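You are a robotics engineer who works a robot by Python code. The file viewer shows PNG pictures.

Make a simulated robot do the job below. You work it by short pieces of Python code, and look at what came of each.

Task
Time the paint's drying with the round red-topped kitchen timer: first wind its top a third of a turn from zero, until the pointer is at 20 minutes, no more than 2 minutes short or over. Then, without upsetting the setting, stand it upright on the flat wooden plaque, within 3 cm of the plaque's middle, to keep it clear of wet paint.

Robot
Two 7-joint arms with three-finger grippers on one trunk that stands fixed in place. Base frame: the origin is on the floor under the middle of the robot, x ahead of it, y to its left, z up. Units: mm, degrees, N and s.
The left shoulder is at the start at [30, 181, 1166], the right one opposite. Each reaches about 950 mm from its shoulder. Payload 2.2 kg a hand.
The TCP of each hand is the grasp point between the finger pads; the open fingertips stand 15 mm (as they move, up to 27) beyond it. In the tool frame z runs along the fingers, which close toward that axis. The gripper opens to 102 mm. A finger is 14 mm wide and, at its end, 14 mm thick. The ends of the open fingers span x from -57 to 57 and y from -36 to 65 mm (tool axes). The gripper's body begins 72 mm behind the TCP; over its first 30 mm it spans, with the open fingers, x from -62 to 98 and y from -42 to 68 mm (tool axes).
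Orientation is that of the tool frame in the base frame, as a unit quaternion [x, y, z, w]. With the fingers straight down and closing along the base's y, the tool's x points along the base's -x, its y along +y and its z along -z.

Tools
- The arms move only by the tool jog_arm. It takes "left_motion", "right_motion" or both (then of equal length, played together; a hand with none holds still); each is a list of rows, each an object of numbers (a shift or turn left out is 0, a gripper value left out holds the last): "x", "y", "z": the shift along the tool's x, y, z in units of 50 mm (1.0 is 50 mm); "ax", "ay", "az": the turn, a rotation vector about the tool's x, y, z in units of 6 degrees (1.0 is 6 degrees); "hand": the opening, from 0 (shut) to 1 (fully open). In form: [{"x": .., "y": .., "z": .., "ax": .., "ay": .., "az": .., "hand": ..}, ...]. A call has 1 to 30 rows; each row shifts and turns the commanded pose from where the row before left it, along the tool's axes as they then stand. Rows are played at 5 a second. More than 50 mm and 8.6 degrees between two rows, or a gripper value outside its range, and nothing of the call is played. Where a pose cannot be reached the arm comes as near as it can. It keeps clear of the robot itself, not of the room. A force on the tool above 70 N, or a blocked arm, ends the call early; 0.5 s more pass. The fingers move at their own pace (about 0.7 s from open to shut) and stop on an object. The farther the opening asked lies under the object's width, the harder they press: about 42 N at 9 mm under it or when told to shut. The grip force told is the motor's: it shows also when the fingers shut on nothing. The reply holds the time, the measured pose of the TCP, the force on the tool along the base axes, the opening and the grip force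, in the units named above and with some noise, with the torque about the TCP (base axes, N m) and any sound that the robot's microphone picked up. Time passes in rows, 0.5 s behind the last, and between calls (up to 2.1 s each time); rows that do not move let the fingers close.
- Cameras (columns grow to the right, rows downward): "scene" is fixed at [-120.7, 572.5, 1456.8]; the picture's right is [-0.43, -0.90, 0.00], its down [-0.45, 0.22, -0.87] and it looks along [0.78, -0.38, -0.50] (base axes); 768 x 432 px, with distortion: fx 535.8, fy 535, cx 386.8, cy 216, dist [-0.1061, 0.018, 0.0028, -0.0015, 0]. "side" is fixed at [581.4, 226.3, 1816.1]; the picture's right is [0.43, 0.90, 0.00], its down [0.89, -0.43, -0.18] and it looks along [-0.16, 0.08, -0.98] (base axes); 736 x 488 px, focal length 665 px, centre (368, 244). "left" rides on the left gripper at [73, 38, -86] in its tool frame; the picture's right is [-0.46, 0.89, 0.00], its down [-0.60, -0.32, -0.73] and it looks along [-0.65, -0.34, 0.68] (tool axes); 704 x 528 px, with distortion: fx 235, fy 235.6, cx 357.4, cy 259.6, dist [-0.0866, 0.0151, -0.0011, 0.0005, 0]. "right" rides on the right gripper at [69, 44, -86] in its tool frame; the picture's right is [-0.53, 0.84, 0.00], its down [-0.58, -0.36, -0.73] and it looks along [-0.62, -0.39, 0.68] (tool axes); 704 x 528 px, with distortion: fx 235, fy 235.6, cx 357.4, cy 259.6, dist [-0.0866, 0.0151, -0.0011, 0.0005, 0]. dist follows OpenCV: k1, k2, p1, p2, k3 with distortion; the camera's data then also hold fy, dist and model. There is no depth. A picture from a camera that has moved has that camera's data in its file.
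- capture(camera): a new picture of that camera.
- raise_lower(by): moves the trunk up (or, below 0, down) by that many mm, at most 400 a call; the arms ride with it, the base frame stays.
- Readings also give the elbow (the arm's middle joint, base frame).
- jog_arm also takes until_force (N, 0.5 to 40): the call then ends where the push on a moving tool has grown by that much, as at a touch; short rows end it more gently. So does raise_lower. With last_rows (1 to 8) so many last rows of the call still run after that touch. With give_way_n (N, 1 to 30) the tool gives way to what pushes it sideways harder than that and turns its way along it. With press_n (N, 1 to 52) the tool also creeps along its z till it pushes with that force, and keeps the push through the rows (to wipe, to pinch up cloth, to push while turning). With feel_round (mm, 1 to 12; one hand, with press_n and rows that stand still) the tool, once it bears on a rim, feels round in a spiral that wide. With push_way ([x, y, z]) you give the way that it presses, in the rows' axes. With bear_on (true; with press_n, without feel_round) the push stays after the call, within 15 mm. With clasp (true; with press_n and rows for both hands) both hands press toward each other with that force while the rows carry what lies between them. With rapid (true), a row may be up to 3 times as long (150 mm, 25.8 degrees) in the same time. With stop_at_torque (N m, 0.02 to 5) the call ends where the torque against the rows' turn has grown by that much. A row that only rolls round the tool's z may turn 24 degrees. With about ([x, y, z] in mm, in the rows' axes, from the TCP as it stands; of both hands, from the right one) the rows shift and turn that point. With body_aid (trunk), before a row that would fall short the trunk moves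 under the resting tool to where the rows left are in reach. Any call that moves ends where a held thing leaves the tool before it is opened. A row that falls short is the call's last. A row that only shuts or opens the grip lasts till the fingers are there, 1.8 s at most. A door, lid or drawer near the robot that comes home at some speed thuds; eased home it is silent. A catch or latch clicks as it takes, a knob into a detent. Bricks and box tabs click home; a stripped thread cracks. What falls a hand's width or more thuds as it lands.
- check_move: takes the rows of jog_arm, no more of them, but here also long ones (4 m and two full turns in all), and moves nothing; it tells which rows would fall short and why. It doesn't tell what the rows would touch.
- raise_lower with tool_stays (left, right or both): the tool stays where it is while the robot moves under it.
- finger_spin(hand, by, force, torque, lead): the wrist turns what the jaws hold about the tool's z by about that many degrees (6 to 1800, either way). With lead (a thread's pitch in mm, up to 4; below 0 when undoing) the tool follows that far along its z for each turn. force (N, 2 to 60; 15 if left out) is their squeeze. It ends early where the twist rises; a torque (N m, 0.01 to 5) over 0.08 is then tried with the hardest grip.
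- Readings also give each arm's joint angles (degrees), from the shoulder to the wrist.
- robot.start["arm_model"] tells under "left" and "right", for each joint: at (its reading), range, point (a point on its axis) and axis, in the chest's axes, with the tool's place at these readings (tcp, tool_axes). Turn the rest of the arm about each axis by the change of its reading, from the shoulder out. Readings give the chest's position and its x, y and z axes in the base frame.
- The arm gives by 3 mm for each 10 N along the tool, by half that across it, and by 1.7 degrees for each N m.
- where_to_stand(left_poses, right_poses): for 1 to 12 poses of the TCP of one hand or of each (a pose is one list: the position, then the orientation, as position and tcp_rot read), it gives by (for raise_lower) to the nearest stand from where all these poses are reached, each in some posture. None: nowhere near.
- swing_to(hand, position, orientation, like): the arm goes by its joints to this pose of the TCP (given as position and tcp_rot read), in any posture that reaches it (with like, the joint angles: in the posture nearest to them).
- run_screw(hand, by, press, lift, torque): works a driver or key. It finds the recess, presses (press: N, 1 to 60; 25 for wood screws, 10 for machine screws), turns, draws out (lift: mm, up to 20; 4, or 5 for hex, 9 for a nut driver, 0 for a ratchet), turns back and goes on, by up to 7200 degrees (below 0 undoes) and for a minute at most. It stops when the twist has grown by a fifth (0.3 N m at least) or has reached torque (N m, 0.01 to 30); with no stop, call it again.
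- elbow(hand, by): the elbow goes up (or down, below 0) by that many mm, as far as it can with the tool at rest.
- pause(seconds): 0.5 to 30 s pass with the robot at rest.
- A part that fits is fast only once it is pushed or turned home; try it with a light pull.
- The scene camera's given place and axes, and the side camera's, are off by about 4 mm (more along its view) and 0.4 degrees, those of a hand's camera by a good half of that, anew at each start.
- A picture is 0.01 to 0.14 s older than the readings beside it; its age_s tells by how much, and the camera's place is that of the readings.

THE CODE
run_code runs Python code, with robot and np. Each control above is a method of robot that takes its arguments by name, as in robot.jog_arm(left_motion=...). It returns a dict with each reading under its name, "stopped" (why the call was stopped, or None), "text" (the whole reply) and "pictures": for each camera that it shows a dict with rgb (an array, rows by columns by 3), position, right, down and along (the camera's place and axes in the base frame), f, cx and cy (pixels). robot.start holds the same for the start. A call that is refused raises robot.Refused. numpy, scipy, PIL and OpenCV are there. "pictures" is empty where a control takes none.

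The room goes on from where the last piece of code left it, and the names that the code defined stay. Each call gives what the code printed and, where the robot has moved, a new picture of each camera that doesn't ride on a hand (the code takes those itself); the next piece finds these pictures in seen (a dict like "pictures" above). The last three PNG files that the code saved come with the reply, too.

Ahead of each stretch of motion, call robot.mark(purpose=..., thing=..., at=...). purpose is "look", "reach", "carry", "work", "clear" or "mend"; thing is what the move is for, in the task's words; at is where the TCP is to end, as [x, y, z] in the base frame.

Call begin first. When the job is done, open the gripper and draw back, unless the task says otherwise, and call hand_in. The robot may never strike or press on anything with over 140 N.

Request:
begin()

```text
The code runs in /workdir/runs/start0.
t: 0.0
left_position: [406.5, 533.9, 1175.5]
left_tcp_rot: [0.0, 1.0, -0.001, -0.001]
left_wrist_force: [0.2, 0.9, 0.4]
left_torque: [0.0, 0.01, 0.0]
left_gripper_width: 100.1
left_grip_force: 0.1
left_joint angles: [33.3, 8.0, 2.9, 87.9, -17.7, 70.6, -29.0]
left_elbow: [114.4, 354.1, 1486.1]
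right_position: [571.9, 42.3, 1177.2]
right_tcp_rot: [0.0, 1.0, 0.0, -0.001]
right_wrist_force: [0.4, 0.1, 0.2]
right_torque: [0.03, 0.01, 0.01]
right_gripper_width: 99.2
right_grip_force: 0.1
right_joint angles: [-28.4, 40.7, 3.3, 68.8, -18.0, 77.6, 33.8]
right_elbow: [274.8, -143.6, 1448.2]
trunk travel left (down, up): [-250.0, 290.0]
chest position: [2.9, 1.3, 1164.0]
chest axes: [[1.0, 0.0004, -0.0029], [-0.0004, 1.0, -0.0018], [0.0029, 0.0018, 1.0]]
at 0 s; pictures: scene, side
```

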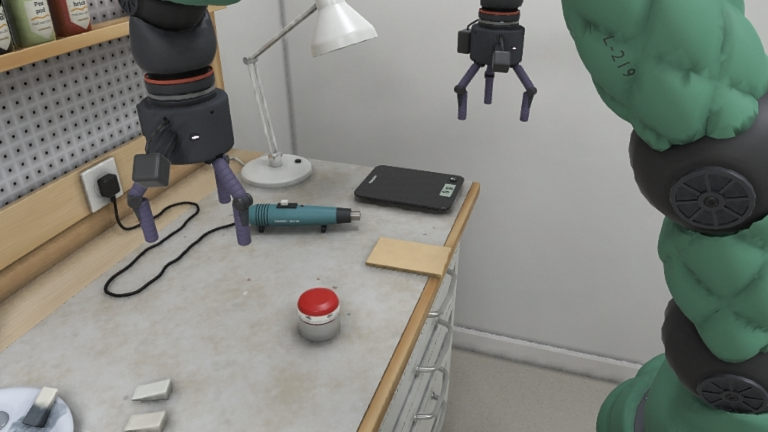

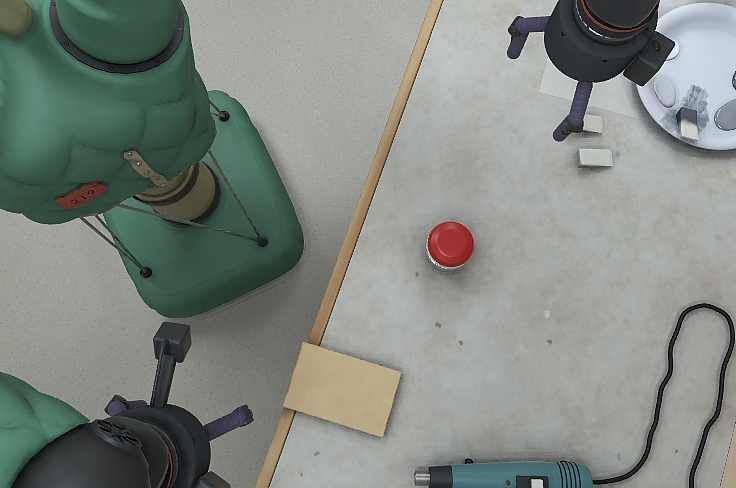

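```python
import numpy as np, cv2
from PIL import Image
print(robot.start.keys())
for k,v in robot.start.items():
    if k not in('pictures','text'): print(k,v)
for c,p in robot.start['pictures'].items():
    print(c,{k:v for k,v in p.items() if k!='rgb'})
def crop(img,box,s,name):
    im=Image.fromarray(img).crop(box); im=im.resize((im.width*s,im.height*s),Image.LANCZOS); im.save(name)
P=robot.start['pictures']
crop(P['scene']['rgb'],(280,270,360,350),10,'a.png')
crop(P['side']['rgb'],(410,205,490,285),10,'b.png')
```

```text
dict_keys(['stopped', 'text', 't', 'left_position', 'left_tcp_rot', 'left_wrist_force', 'left_torque', 'left_gripper_width', 'left_grip_force', 'left_joint angles', 'left_elbow', 'right_position', 'right_tcp_rot', 'right_wrist_force', 'right_torque', 'right_gripper_width', 'right_grip_force', 'right_joint angles', 'right_elbow', 'trunk travel left (down, up)', 'chest position', 'chest axes', 'pictures', 'arm_model'])
stopped None
t 0.0
left_position [406.5, 533.9, 1175.5]
left_tcp_rot [0.0, 1.0, -0.001, -0.001]
left_wrist_force [0.2, 0.9, 0.4]
left_torque [0.0, 0.01, 0.0]
left_gripper_width 100.1
left_grip_force 0.1
left_joint angles [33.3, 8.0, 2.9, 87.9, -17.7, 70.6, -29.0]
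left_elbow [114.4, 354.1, 1486.1]
right_position [571.9, 42.3, 1177.2]
right_tcp_rot [0.0, 1.0, 0.0, -0.001]
right_wrist_force [0.4, 0.1, 0.2]
right_torque [0.03, 0.01, 0.01]
right_gripper_width 99.2
right_grip_force 0.1
right_joint angles [-28.4, 40.7, 3.3, 68.8, -18.0, 77.6, 33.8]
right_elbow [274.8, -143.6, 1448.2]
trunk travel left (down, up) [-250.0, 290.0]
chest position [2.9, 1.3, 1164.0]
chest axes [[1.0, 0.0004, -0.0029], [-0.0004, 1.0, -0.0018], [0.0029, 0.0018, 1.0]]
arm_model {'left': {'at': [33.34, 8.05, 2.88, 87.87, -17.65, 70.63, -28.99], 'range': [[-129.0, 129.0], [-84.0, 118.0], [-26.0, 95.0], [2.0, 147.0], [-164.0, 164.0], [-115.0, 115.0], [-172.0, 172.0]], 'point': [[27.1, 122.0, -155.7], [26.6, 179.2, 1.7], [48.0, 256.0, 171.1], [108.4, 353.8, 323.7], [204.5, 420.3, 321.8], [398.8, 528.1, 245.0], [399.1, 528.3, 175.0]], 'axis': [[-0.0027, 0.3412, 0.94], [-0.5488, 0.7853, -0.2867], [-0.5488, 0.7853, -0.2867], [-0.5488, 0.7853, -0.2867], [-0.8266, -0.4584, 0.3266], [-0.485, 0.8745, -0.0001], [-0.0048, -0.0026, 1.0]], 'slides': [False, False, False, False, False, False, False], 'tcp': [399.9, 528.7, 16.5], 'tool_axes': [[-1.0, -0.0004, -0.0048], [-0.0004, 1.0, 0.0026], [0.0048, 0.0026, -1.0]]}, 'right': {'at': [-28.39, 40.66, 3.32, 68.8, -17.99, 77.56, 33.84], 'range': [[-129.0, 129.0], [-84.0, 118.0], [-26.0, 95.0], [2.0, 147.0], [-164.0, 164.0], [-115.0, 115.0], [-172.0, 172.0]], 'point': [[27.1, -125.6, -156.1], [26.6, -183.3, 1.1], [133.4, -177.8, 154.7], [271.5, -144.9, 282.6], [374.1, -90.2, 294.7], [564.9, 37.9, 245.3], [565.2, 38.1, 175.3]], 'axis': [[0.0027, 0.3446, -0.9388], [-0.4763, 0.8259, 0.3017], [-0.4763, 0.8259, 0.3017], [-0.4763, 0.8259, 0.3017], [0.8118, 0.5449, -0.21], [-0.5574, 0.8303, -0.0001], [0.0047, 0.003, -1.0]], 'slides': [False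, False, False, False, False, False, False], 'tcp': [566.0, 38.6, 16.8], 'tool_axes': [[-1.0, -0.0006, -0.0047], [-0.0006, 1.0, 0.0029], [0.0047, 0.003, -1.0]]}}
scene {'position': array([-120.7,  572.5, 1456.8]), 'right': array([-0.4339, -0.901 ,  0.    ]), 'down': array([-0.4479,  0.2157, -0.8677]), 'along': array([ 0.7818, -0.3765, -0.4971]), 'f': 535.8, 'cx': 386.8, 'cy': 216.0, 'fy': 535.0, 'dist': array([-0.1061,  0.018 ,  0.0028, -0.0015,  0.    ]), 'model': 'radial', 'age_s': 0.054}
right {'position': array([ 504.3,   86.2, 1262.9]), 'right': array([ 0.5335,  0.8458, -0.0017]), 'down': array([ 0.5782, -0.3633,  0.7305]), 'along': array([ 0.6172, -0.3907, -0.6829]), 'f': 235.0, 'cx': 357.4, 'cy': 259.6, 'fy': 235.6, 'dist': array([-0.0866,  0.0151, -0.0011,  0.0005,  0.    ]), 'model': 'radial', 'age_s': 0.025}
left {'position': array([ 332.6,  570.8, 1262.6]), 'right': array([ 0.4643,  0.8857, -0.0017]), 'down': array([ 0.605 , -0.3156,  0.731 ]), 'along': array([ 0.6469, -0.3404, -0.6824]), 'f': 235.0, 'cx': 357.4, 'cy': 259.6, 'fy': 235.6, 'dist': array([-0.0866,  0.0151, -0.0011,  0.0005,  0.    ]), 'model': 'radial', 'age_s': 0.032}
side {'position': array([ 581.4,  226.3, 1816.1]), 'right': array([0.4337, 0.901 , 0.    ]), 'down': array([ 0.8871, -0.427 , -0.1754]), 'along': array([-0.158 ,  0.0761, -0.9845]), 'f': 664.7, 'cx': 368.0, 'cy': 244.0, 'age_s': 0.027}
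at 0 s; pictures: a.png, b.png
```

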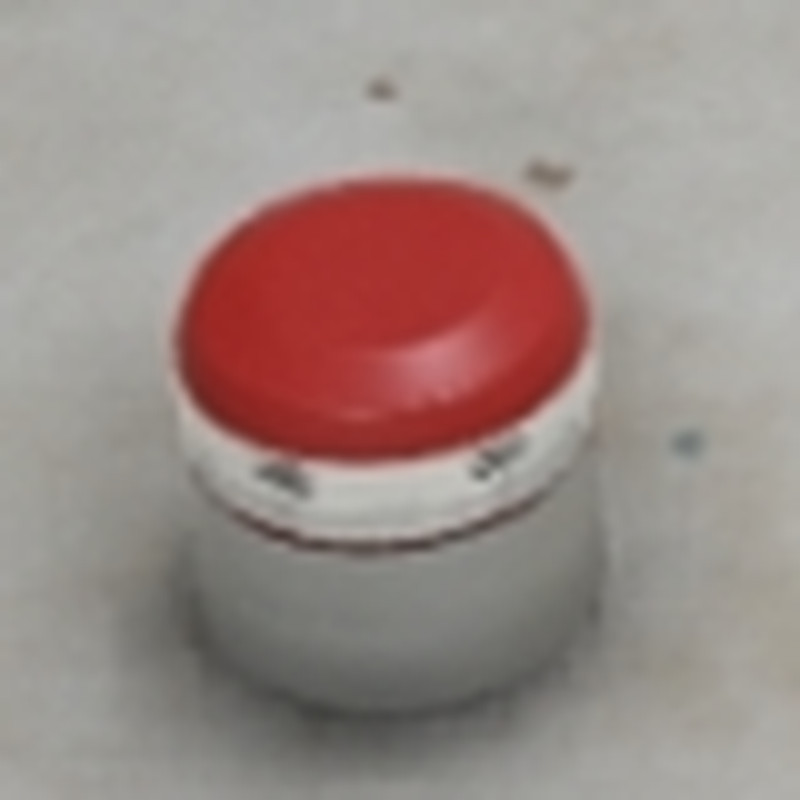

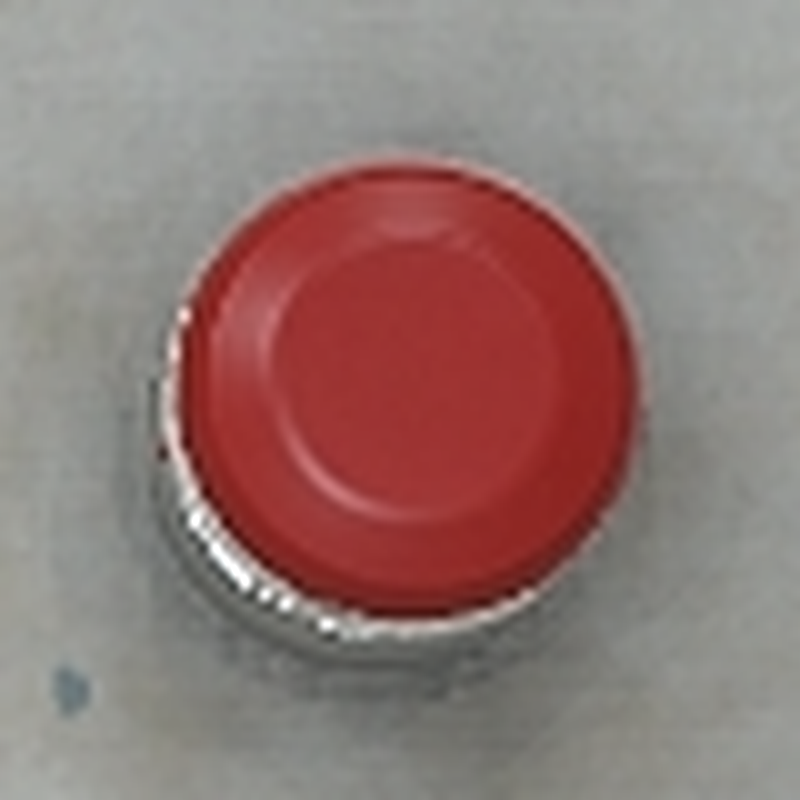

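```python
Image.fromarray(P['left']['rgb']).save('l.png');Image.fromarray(P['right']['rgb']).save('r.png')
crop(P['scene']['rgb'],(220,150,500,370),4,'a.png')
```

```text
at 0 s; pictures: l.png, r.png, a.png
```

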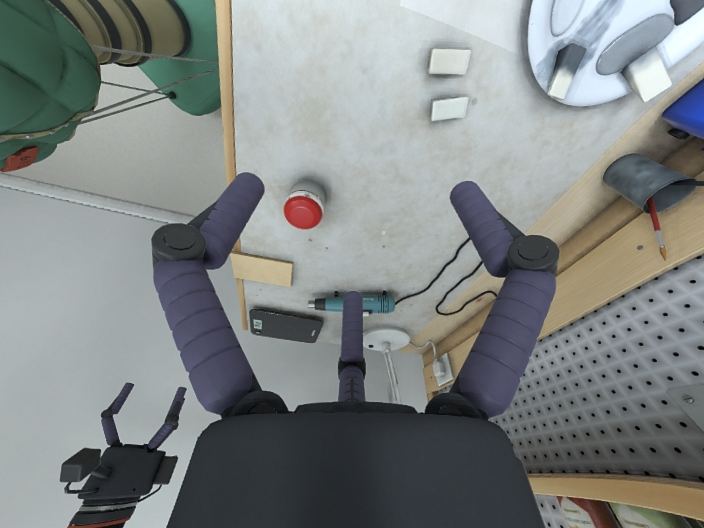

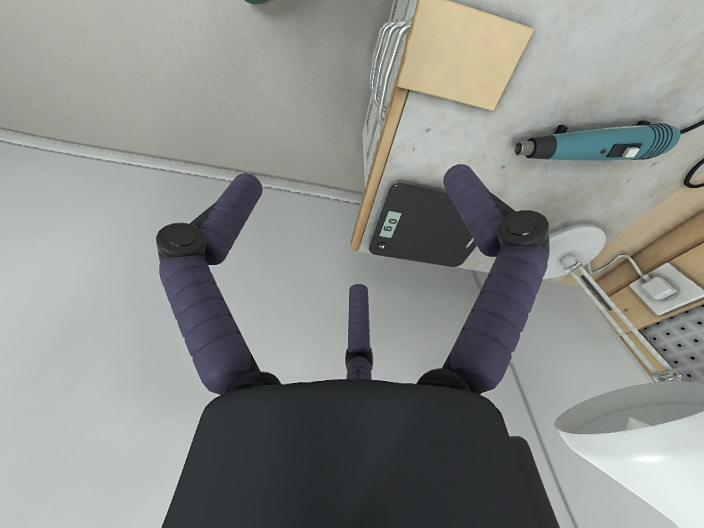

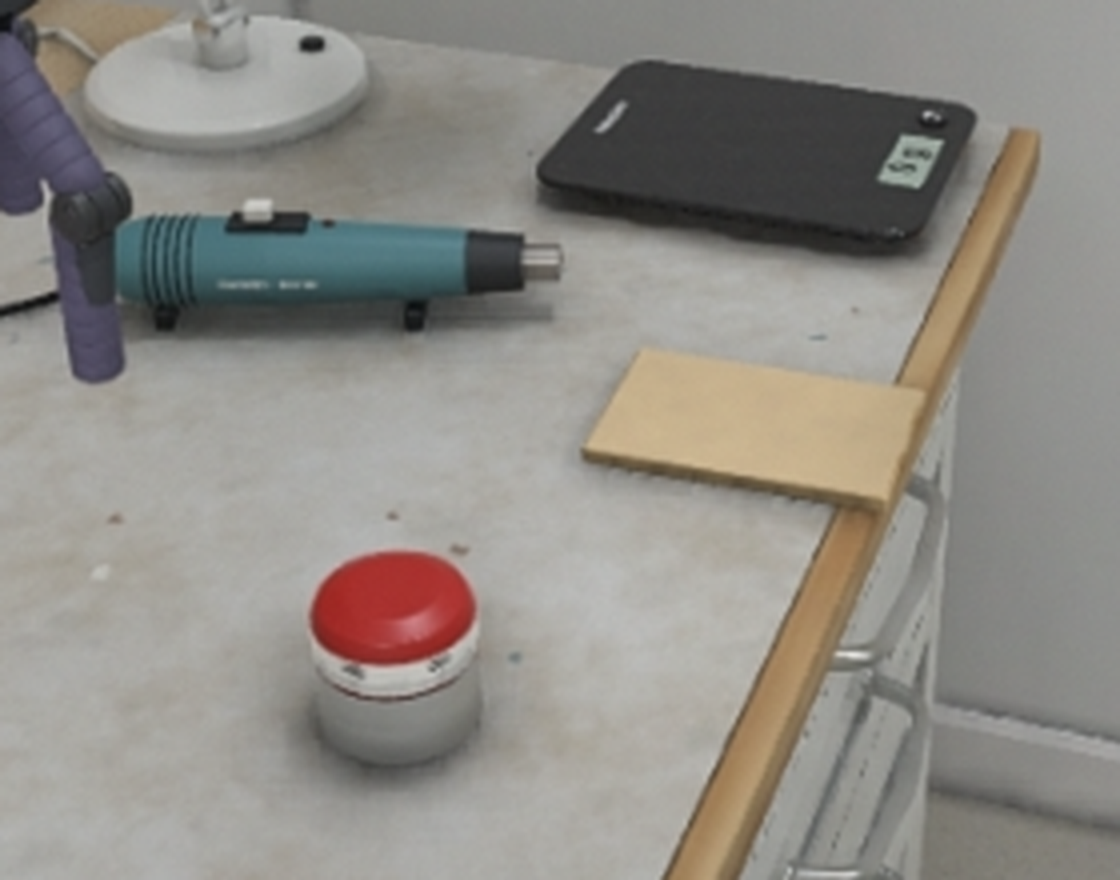

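```python
from scipy.spatial.transform import Rotation as R
from scipy.optimize import least_squares
def K(p): return np.array([[p['f'],0,p['cx']],[0,p.get('fy',p['f']),p['cy']],[0,0,1.]])
def D(p): return np.array(p.get('dist',np.zeros(5)),float)
def M(p): return np.array([p['right'],p['down'],p['along']],float)
def ray(p,u,v):
    n=cv2.undistortPointsIter(np.array([[[u,v]]],float),K(p),D(p),None,None,(3,100,1e-9))[0,0]
    d=M(p).T@np.array([n[0],n[1],1]); return np.array(p['position'],float),d/np.linalg.norm(d)
def proj(p,X):
    X=np.atleast_2d(np.array(X,float)); c=(X-p['position'])@M(p).T
    return cv2.projectPoints(c,np.zeros(3),np.zeros(3),K(p),D(p))[0][:,0]
def tri(obs):
    A=np.zeros((3,3));b=np.zeros(3)
    for p,u,v in obs:
        o,d=ray(p,u,v);Q=np.eye(3)-np.outer(d,d);A+=Q;b+=Q@o
    X=np.linalg.solve(A,b)
    return X.round(1),[(proj(p,X)[0]-[u,v]).round(1) for p,u,v in obs]
def onz(p,u,v,z):
    o,d=ray(p,u,v);return (o+d*(z-o[2])/d[2]).round(1)
sc,sd,lf,rt=P['scene'],P['side'],P['left'],P['right']
print('top',tri([(sc,318,298.5),(sd,451,242.3)]))
for nm,a,b in [('A',(380.3,237.3),(384,436.5)),('B',(366,262.8),(402,372.5)),('C',(441.5,275),(303.5,342)),('D',(451,247.3),(283.5,406.5))]:
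    print(nm,tri([(sc,*a),(sd,*b)]))
print('specks',tri([(sc,318,278.5),(sd,461,342.5)]),tri([(sc,334.3,287),(sd,437.5,325)]),tri([(sc,348.5,314),(sd,416.7,273.5)]),tri([(sc,245,293),(sd,547,314)]))
crop(lf['rgb'],(270,165,340,245),10,'a.png')
crop(sd['rgb'],(270,325,420,450),7,'b.png')
```

```text
top (array([488.7, 392.2, 956.1]), [array([ 0.1, -0. ]), array([0.1, 0. ])])
A (array([677.3, 202.9, 905.5]), [array([-0.4, -0. ]), array([-0.5,  0. ])])
B (array([613.1, 261.3, 903.3]), [array([-0.3, -0. ]), array([-0.4,  0. ])])
C (array([518.8, 159.2, 905.6]), [array([-0.1, -0. ]), array([-0.1,  0. ])])
D (array([584.5,  99.7, 907.6]), [array([-0.2, -0. ]), array([-0.2,  0. ])])
specks (array([612.5, 352.6, 897.8]), [array([ 0.1, -0. ]), array([0.1, 0. ])]) (array([577.5, 335. , 897.5]), [array([ 0.4, -0. ]), array([ 0.5, -0. ])]) (array([501.1, 340.5, 898.1]), [array([ 0.1, -0. ]), array([0.2, 0. ])]) (array([629.4, 477.7, 895.7]), [array([ 0.1, -0. ]), array([0.1, 0. ])])
at 0 s; pictures: a.png, b.png
```

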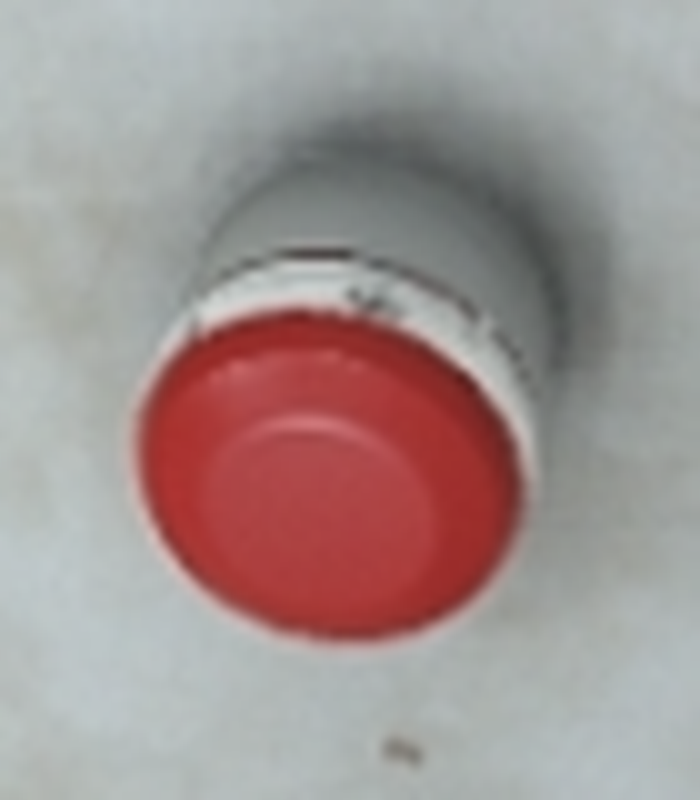

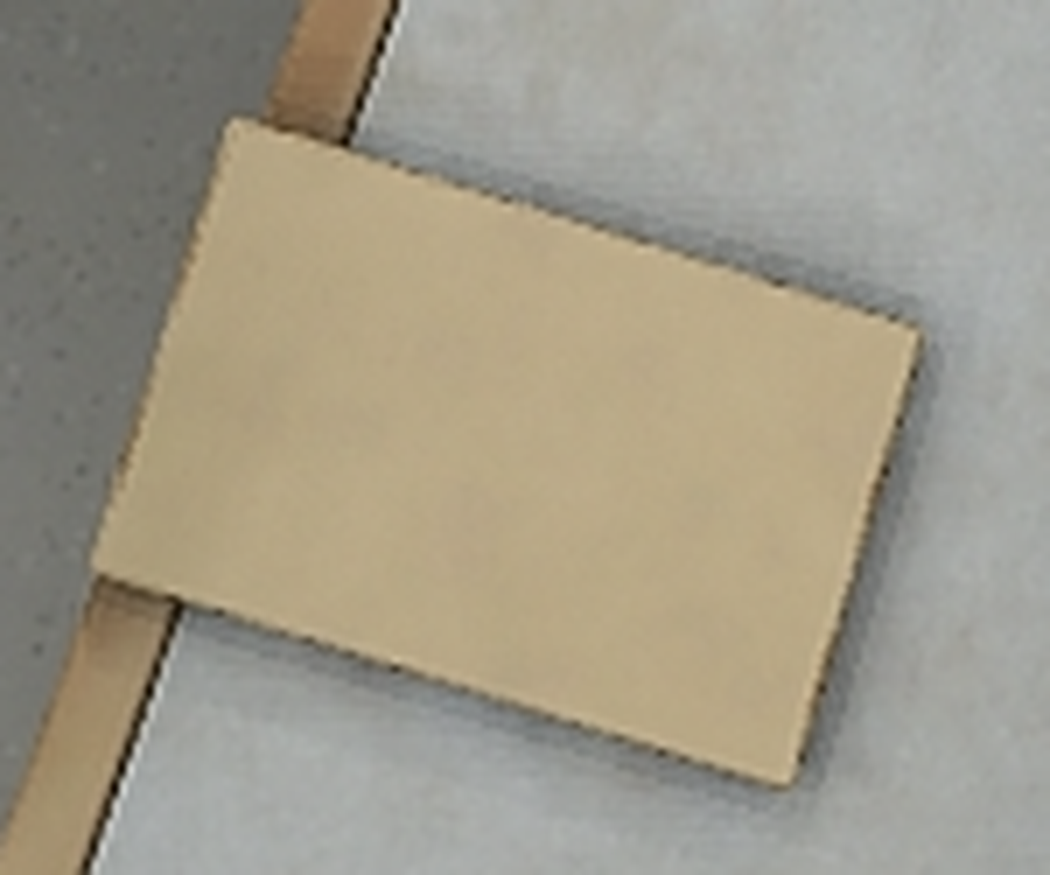

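```python
def avg(cam,n=8):
    ps=[robot.capture(camera=cam) for _ in range(n)]
    ps=[p['pictures'][cam] for p in ps]
    q=dict(ps[-1]); q['rgb']=np.mean([p['rgb'].astype(float) for p in ps],0).round().astype(np.uint8)
    q['position']=np.mean([p['position'] for p in ps],0)
    return q
r=robot.capture(camera='scene'); print(r.keys(), r['text'])
sc=avg('scene'); sd=avg('side'); lf=avg('left')
crop(sc['rgb'],(290,280,350,350),14,'a.png')
crop(sd['rgb'],(415,212,485,282),14,'b.png')
crop(lf['rgb'],(275,172,335,236),14,'c.png')
print(robot.capture(camera='scene')['text'])
```

```text
dict_keys(['stopped', 'text', 'taken', 'pictures']) taken
taken
at 0 s; pictures: a.png, b.png, c.png
```

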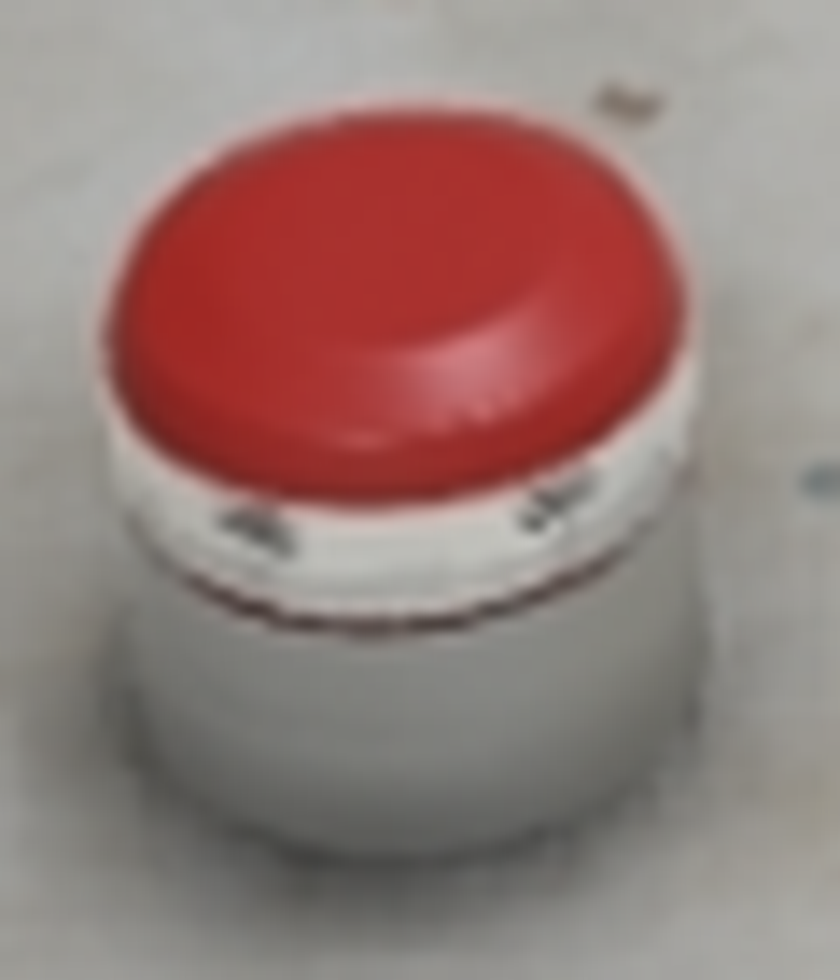

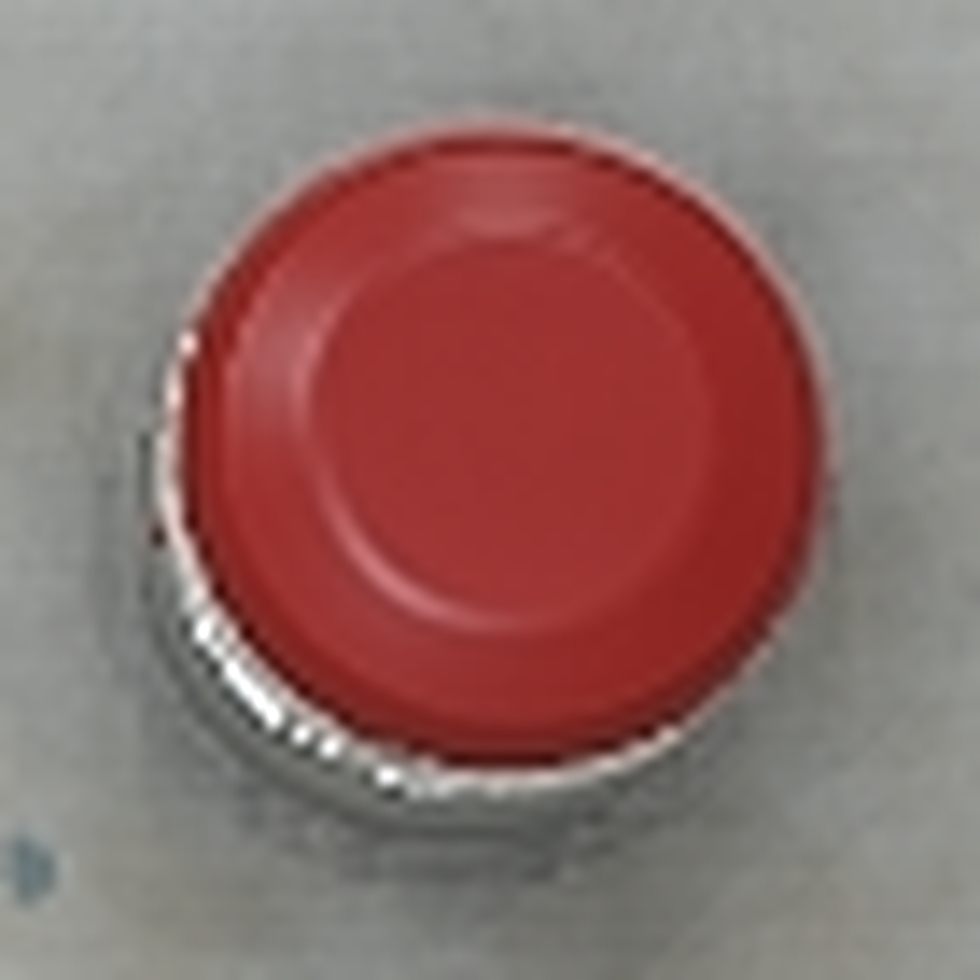

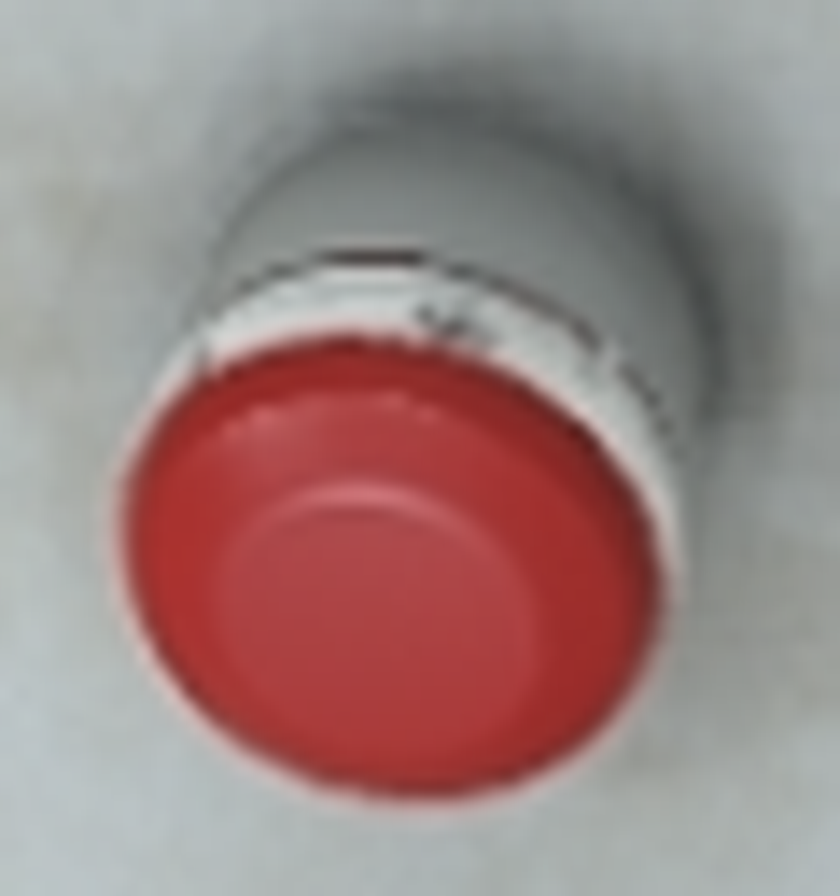

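```python
def px(pts,o,s): return np.array(pts,float)/s+np.array(o)
obs=[(sc,'red',px([(115,385),(180,460),(270,497),(370,510),(470,495),(570,455),(650,390),(688,320)],(290,280),14)),
(sc,'seam',px([(190,578),(270,615),(370,628),(470,615),(560,585),(620,550)],(290,280),14)),
(sc,'bot',px([(160,780),(250,830),(400,858),(550,825),(650,765)],(290,280),14)),
(sc,'flat',px([(380,350),(480,325),(540,280)],(290,280),14)),
(sd,'flat',px([(310,430),(712,436),(511,240),(511,632)],(415,212),14)),
(sd,'red',px([(182,460),(510,770),(280,680),(210,330)],(415,212),14)),
(lf,'red',px([(210,380),(280,345),(360,335),(450,350),(540,395),(620,480),(662,570)],(275,172),14)),
(lf,'seam',px([(260,283),(370,257),(480,285),(580,335),(650,400)],(275,172),14)),
(lf,'bot',px([(230,235),(300,160),(420,120),(550,145),(660,230),(715,340)],(275,172),14)),
(lf,'flat',px([(360,500),(220,590),(380,765),(535,640),(480,530)],(275,172),14))]
def onz(p,u,v,z):
    o,d=ray(p,u,v);return (o+d*(z-o[2])/d[2])
def res(x):
    cx,cy,r,rf,zr,zs,zb,zf,dx,dy=x; out=[]
    for p,k,pts in obs:
        z={'red':zr,'seam':zs,'bot':zb,'flat':zf}[k]; rr=rf if k=='flat' else r
        c=np.array([cx,cy])+(np.array([dx,dy]) if p is lf else 0)
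        for u,v in pts: out.append(np.linalg.norm(onz(p,u,v,z)[:2]-c)-rr)
    return np.array(out)
s=least_squares(res,[489,392,30,18,945,928,897,958,0,0]);print(s.x.round(1),np.abs(s.fun).max().round(2),s.fun.std().round(2))
cx,cy,r0,rf,zr,zs,zb,zf=s.x[:8]
q=onz(sd,415+157/14,212+533/14,zs-3);print('pointer',q,np.degrees(np.arctan2(q[1]-cy,q[0]-cx)),np.hypot(q[1]-cy,q[0]-cx))
for u,v in px([(260,530),(555,503)],(290,280),14):
    q=onz(sc,u,v,zr-4);print('num',np.degrees(np.arctan2(q[1]-cy,q[0]-cx)),np.hypot(q[1]-cy,q[0]-cx))
```

```text
[490.1 392.4  31.   18.8 947.3 931.1 898.5 958.6   1.8  -5.3] 1.43 0.58
pointer [480.61932713 362.37688056 928.09477722] -107.54044117829554 31.527527787463107
num 134.53670533226034 31.802704425528866
num -168.26644345641878 32.09963778721599
at 0 s; pictures: none, as the robot has not moved
```

```python
R0=R.from_quat([0,1,0,0])
CAM0=152.5
def ori(camaz): return R.from_euler('z',camaz-CAM0,degrees=True)*R0
def rows(p0,r0,poses):
    out=[];p0=np.array(p0,float)
    for q in poses:
        p,r=np.array(q[0],float),q[1]
        d=r0.inv().apply(p-p0)/50; w=np.degrees((r0.inv()*r).as_rotvec())/6
        row=dict(x=d[0],y=d[1],z=d[2],ax=w[0],ay=w[1],az=w[2])
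        if len(q)>2 and q[2] is not None: row['hand']=q[2]
        out.append({k:float(v) for k,v in row.items()}); p0,r0=p,r
    return out
S=robot.start
pL=np.array(S['left_position']); rL=R.from_quat(S['left_tcp_rot'])
path=[((490,390,1025),ori(270)),((490,390,960),ori(333)),((490,390,960),ori(273)),((490,390,960),ori(213)),((490,390,995),ori(213)),((598,181,995),ori(213)),((598,181,966),ori(213)),((598,181,1060),ori(213))]
print(robot.check_move(left_motion=rows(pL,rL,path))['text'])
for a in (340,345,350):
    print(a,robot.check_move(left_motion=rows(pL,rL,[path[0],((490,390,960),ori(a))]))['text'])
```

```text
every row is in reach
340 every row is in reach
345 left hand would fall short: row 2 (row 2: joint 3, 7 at its end (1 is at the shoulder); short by 4.0 mm and 5.0 degrees; another posture of the arm reaches the last pose; with body_aid the robot looks for a place from which the rows are in reach)
350 left hand would fall short: row 2 (row 2: joint 3, 7 at its end (1 is at the shoulder); short by 8.0 mm and 10.0 degrees; another posture of the arm reaches the last pose; with body_aid the robot looks for a place from which the rows are in reach)
at 0 s; pictures: scene, side
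```

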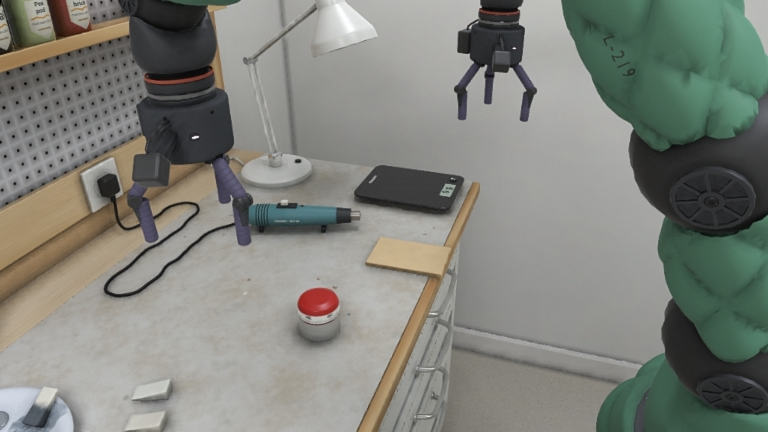

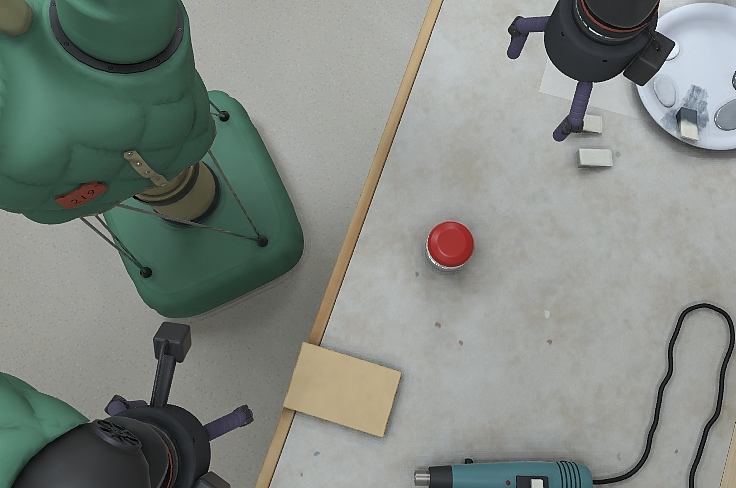

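```python
def prof(n,up=2,dn=2):
    w=np.ones(n)
    for i in range(up): w[i]=(i+1)/(up+1)
    for i in range(dn): w[-1-i]=(i+1)/(dn+1)
    return np.cumsum(w)/w.sum()
def show(r):
    print(r['text'])
goal=np.array([490,390,1005.]); a1=278
n=17; t=prof(n)
txy=np.minimum(1,t/0.85); txy=txy*txy*(3-2*txy)*0.5+txy*0.5
poses=[(np.array([*(pL[:2]+(goal[:2]-pL[:2])*txy[i]),pL[2]+(goal[2]-pL[2])*t[i]]),ori(CAM0+(a1-CAM0)*t[i])) for i in range(n)]
rw=rows(pL,rL,poses)
print(max(abs(x['az'])*6 for x in rw), robot.check_move(left_motion=rw)['text'])
robot.mark(purpose='reach',thing='red top of the kitchen timer',at=[490,390,958])
r=robot.jog_arm(left_motion=rw); show(r)
cmd=(goal.copy(),ori(a1))
h1=avg('left',6); Image.fromarray(h1['rgb']).save('l.png')
u,v=proj(h1,[490,390,945])[0]
crop(h1['rgb'],(int(u)-70,int(v)-70,int(u)+70,int(v)+70),7,'a.png');print(int(u)-70,int(v)-70)
```

```text
8.366666666666687 every row is in reach
t: 4.7
left_position: [488.2, 388.1, 1006.8]
left_tcp_rot: [0.889, -0.458, 0.0, 0.001]
left_wrist_force: [0.0, -0.3, -0.7]
left_torque: [-0.03, -0.01, 0.0]
left_gripper_width: 100.1
left_grip_force: 0.1
left_joint angles: [20.3, 14.6, 20.1, 91.8, -25.1, 49.0, 120.9]
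left_elbow: [203.8, 349.0, 1437.9]
right_position: [571.4, 42.1, 1177.7]
right_tcp_rot: [0.0, 1.0, 0.0, -0.001]
right_wrist_force: [-0.2, 0.1, 0.2]
right_torque: [-0.01, 0.0, -0.02]
right_gripper_width: 99.2
right_grip_force: 0.0
right_joint angles: [-28.5, 40.6, 3.3, 68.8, -18.0, 77.7, 33.9]
right_elbow: [274.1, -141.5, 1447.4]
left joints allow a turn about the tool's z of: [290.0, -50.0]
trunk travel left (down, up): [-250.0, 290.0]
chest position: [3.1, 0.9, 1164.0]
chest axes: [[1.0, 0.0, -0.0032], [0.0, 1.0, -0.0014], [0.0032, 0.0014, 1.0]]
285 116
at 5 s; pictures: scene, side, l.png, a.png
```

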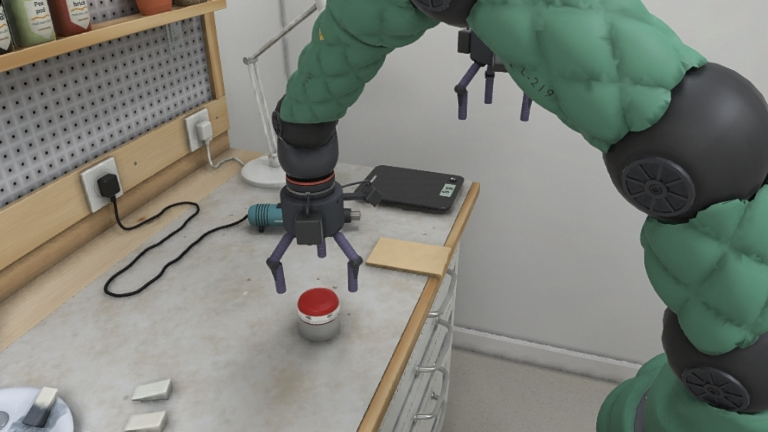

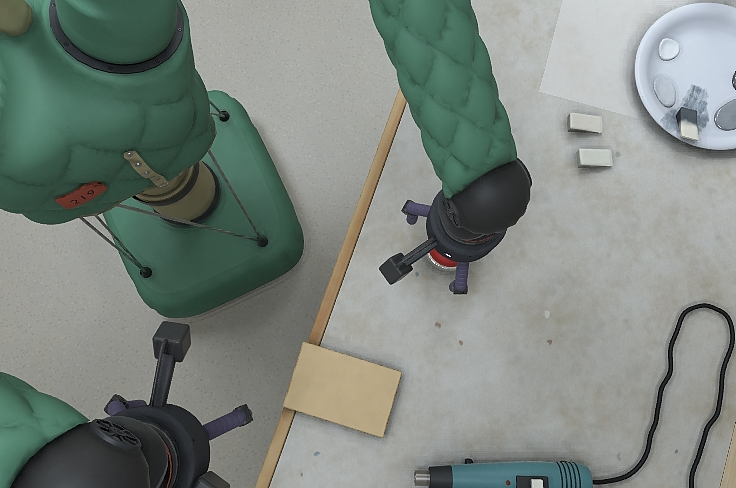

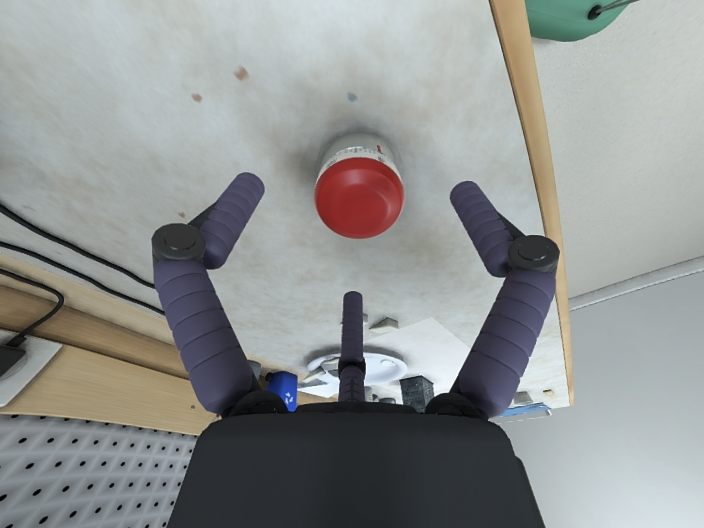

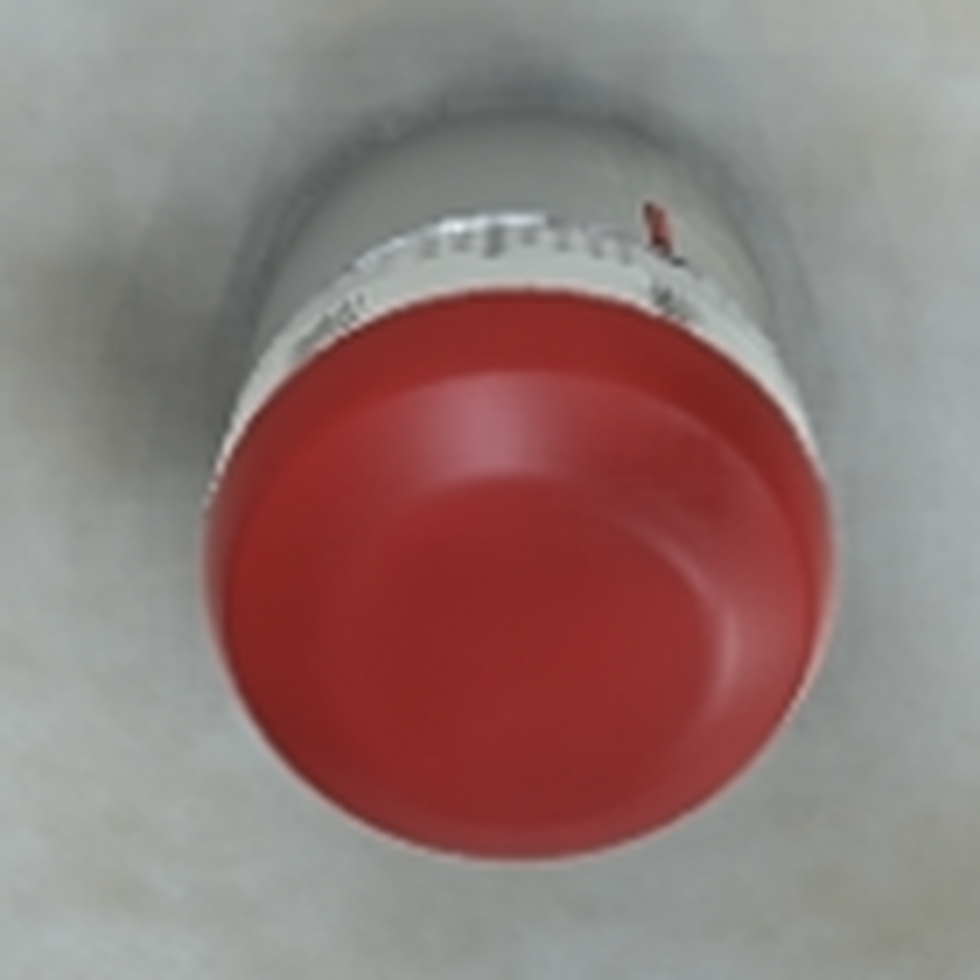

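```python
def unwrap(p,c,rad,az0,az1,z0,z1,name,s=12):
    az=np.radians(np.arange(az0,az1,np.degrees(1/(s*rad)))); z=np.arange(z1,z0,-1/s)
    A,Z=np.meshgrid(az,z); X=np.stack([c[0]+rad*np.cos(A),c[1]+rad*np.sin(A),Z],-1)
    uv=proj(p,X.reshape(-1,3)).reshape(*A.shape,2).astype(np.float32)-0.5
    im=cv2.remap(p['rgb'],uv[...,0],uv[...,1],cv2.INTER_CUBIC)
    for a in range(int(np.ceil(az0/10))*10,int(az1),10):
        x=int(np.radians(a-az0)*rad*s); cv2.line(im,(x,im.shape[0]-12),(x,im.shape[0]),(255,255,0),1); cv2.putText(im,str(a%360),(x-14,im.shape[0]-16),0,0.45,(255,255,0),1)
    Image.fromarray(im).save(name); return im
o=(285,116)
obs2=[(h1,'red',px([(232,440),(290,368),(360,322),(440,296),(520,288),(600,297),(680,325),(750,378),(805,445)],o,7)),
(h1,'flat',px([(505,475),(600,492),(670,540),(718,610),(720,690),(520,828),(330,650)],o,7)),
(h1,'bot',px([(300,215),(380,145),(520,110),(650,135),(740,215)],o,7)),
(h1,'seam',px([(350,262),(430,222),(520,212),(600,222),(690,262)],o,7))]
for p,k,pts in obs2:
    z={'red':zr,'seam':zs,'bot':zb,'flat':zf}[k]
    Q=np.array([onz(p,u,v,z)[:2] for u,v in pts]); rr=rf if k=='flat' else r0
    f=least_squares(lambda c:np.linalg.norm(Q-c,axis=1)-rr,[490,390]); f2=least_squares(lambda c:np.linalg.norm(Q-c[:2],axis=1)-c[2],[490,390,30])
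    print(k,f.x.round(1),f.fun.std().round(2),f2.x.round(1))
# the fingertips in the picture
pT=np.array(r['left_position']);rT=R.from_quat(r['left_tcp_rot'])
im=h1['rgb'].copy(); im=cv2.resize(im,None,fx=3,fy=3,interpolation=cv2.INTER_CUBIC)
for a in (90,-30,210):
    for zz in (8,-5,-18):
        X=pT+rT.apply([57*np.cos(np.radians(a)),57*np.sin(np.radians(a)),zz]); u,v=proj(h1,X)[0]*3
        dd=(X-h1['position'])@h1['along']; cv2.circle(im,(int(u),int(v)),int(3*235*7/dd),(255,255,0),1)
Image.fromarray(im[300:1200,400:1750]).save('b.png')
print(rT.inv().apply(h1['position']-pT))
unwrap(h1,(490,391),31,215,345,905,955,'a.png');
```

```text
red [486.5 398.8] 0.32 [486.2 400.6  32.5]
flat [485.  400.3] 0.77 [485.4 400.9  19.9]
bot [485.7 398.8] 0.51 [485.3 401.8  33.6]
seam [486.2 398.4] 0.1 [486.2 398.3  30.9]
[ 72.66216005  37.53048098 -85.56689485]
at 5 s; pictures: b.png, a.png
```

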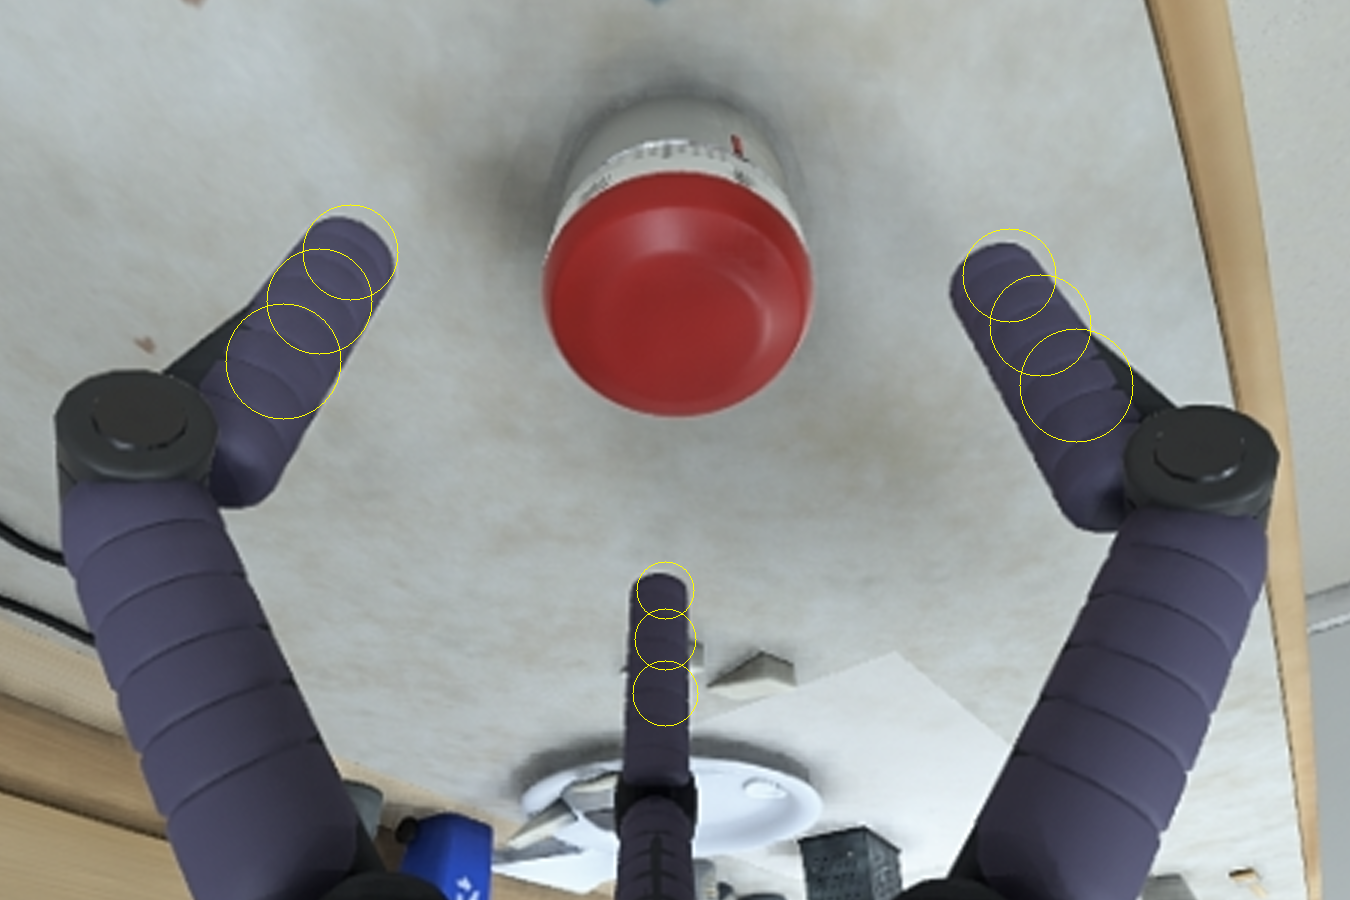

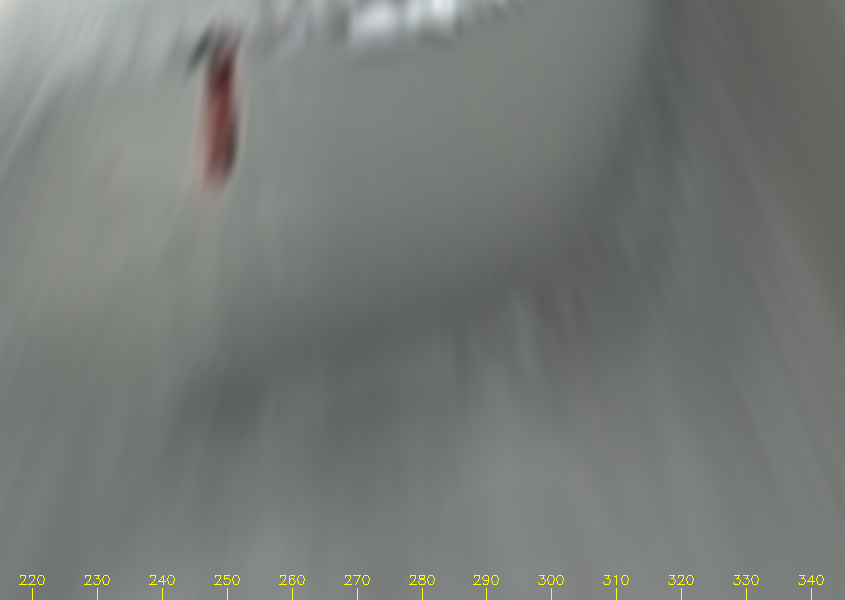

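```python
sc1=avg('scene',6); sd1=avg('side',6)
def tips(pos,quat,w,zz=15):
    rr=R.from_quat(quat); return [np.array(pos)+rr.apply([(w/2+7)*np.cos(np.radians(a)),(w/2+7)*np.sin(np.radians(a)),zz]) for a in (90,-30,210)]
T0=tips(S['left_position'],S['left_tcp_rot'],100.1); TR=tips(S['right_position'],S['right_tcp_rot'],99.2); T1=tips(r['left_position'],r['left_tcp_rot'],100.1)
def tiles(items,name,h=14,s=10,cols=5):
    out=[]
    for p,X in items:
        u,v=proj(p,X)[0] if len(X)==3 else X
        x0,y0=int(round(u))-h,int(round(v))-h
        im=np.array(Image.fromarray(p['rgb']).crop((x0,y0,x0+2*h,y0+2*h)).resize((2*h*s,2*h*s),Image.BICUBIC))
        cv2.drawMarker(im,(int((u-x0)*s),int((v-y0)*s)),(255,255,0),0,12,1); cv2.putText(im,f'{x0},{y0}',(3,14),0,0.5,(255,0,0),1)
        out.append(im)
    while len(out)%cols: out.append(np.zeros_like(out[0]))
    Image.fromarray(np.vstack([np.hstack(out[i:i+cols]) for i in range(0,len(out),cols)])).save(name)
tiles([(sc,X) for X in T0+TR]+[(sc1,X) for X in T1]+[(sd,X) for X in T0+TR]+[(sd1,X) for X in T1],'a.png',cols=6,h=12)
SP=[[612.5,352.6,897.8],[577.5,335,897.5],[501.1,340.5,898.1],[629.4,477.7,895.7],onz(sd,549,342,897)]
tiles([(p,X) for p in (sc,sd,lf,h1) for X in SP],'b.png',h=14)
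```

```text
at 5 s; pictures: a.png, b.png
```

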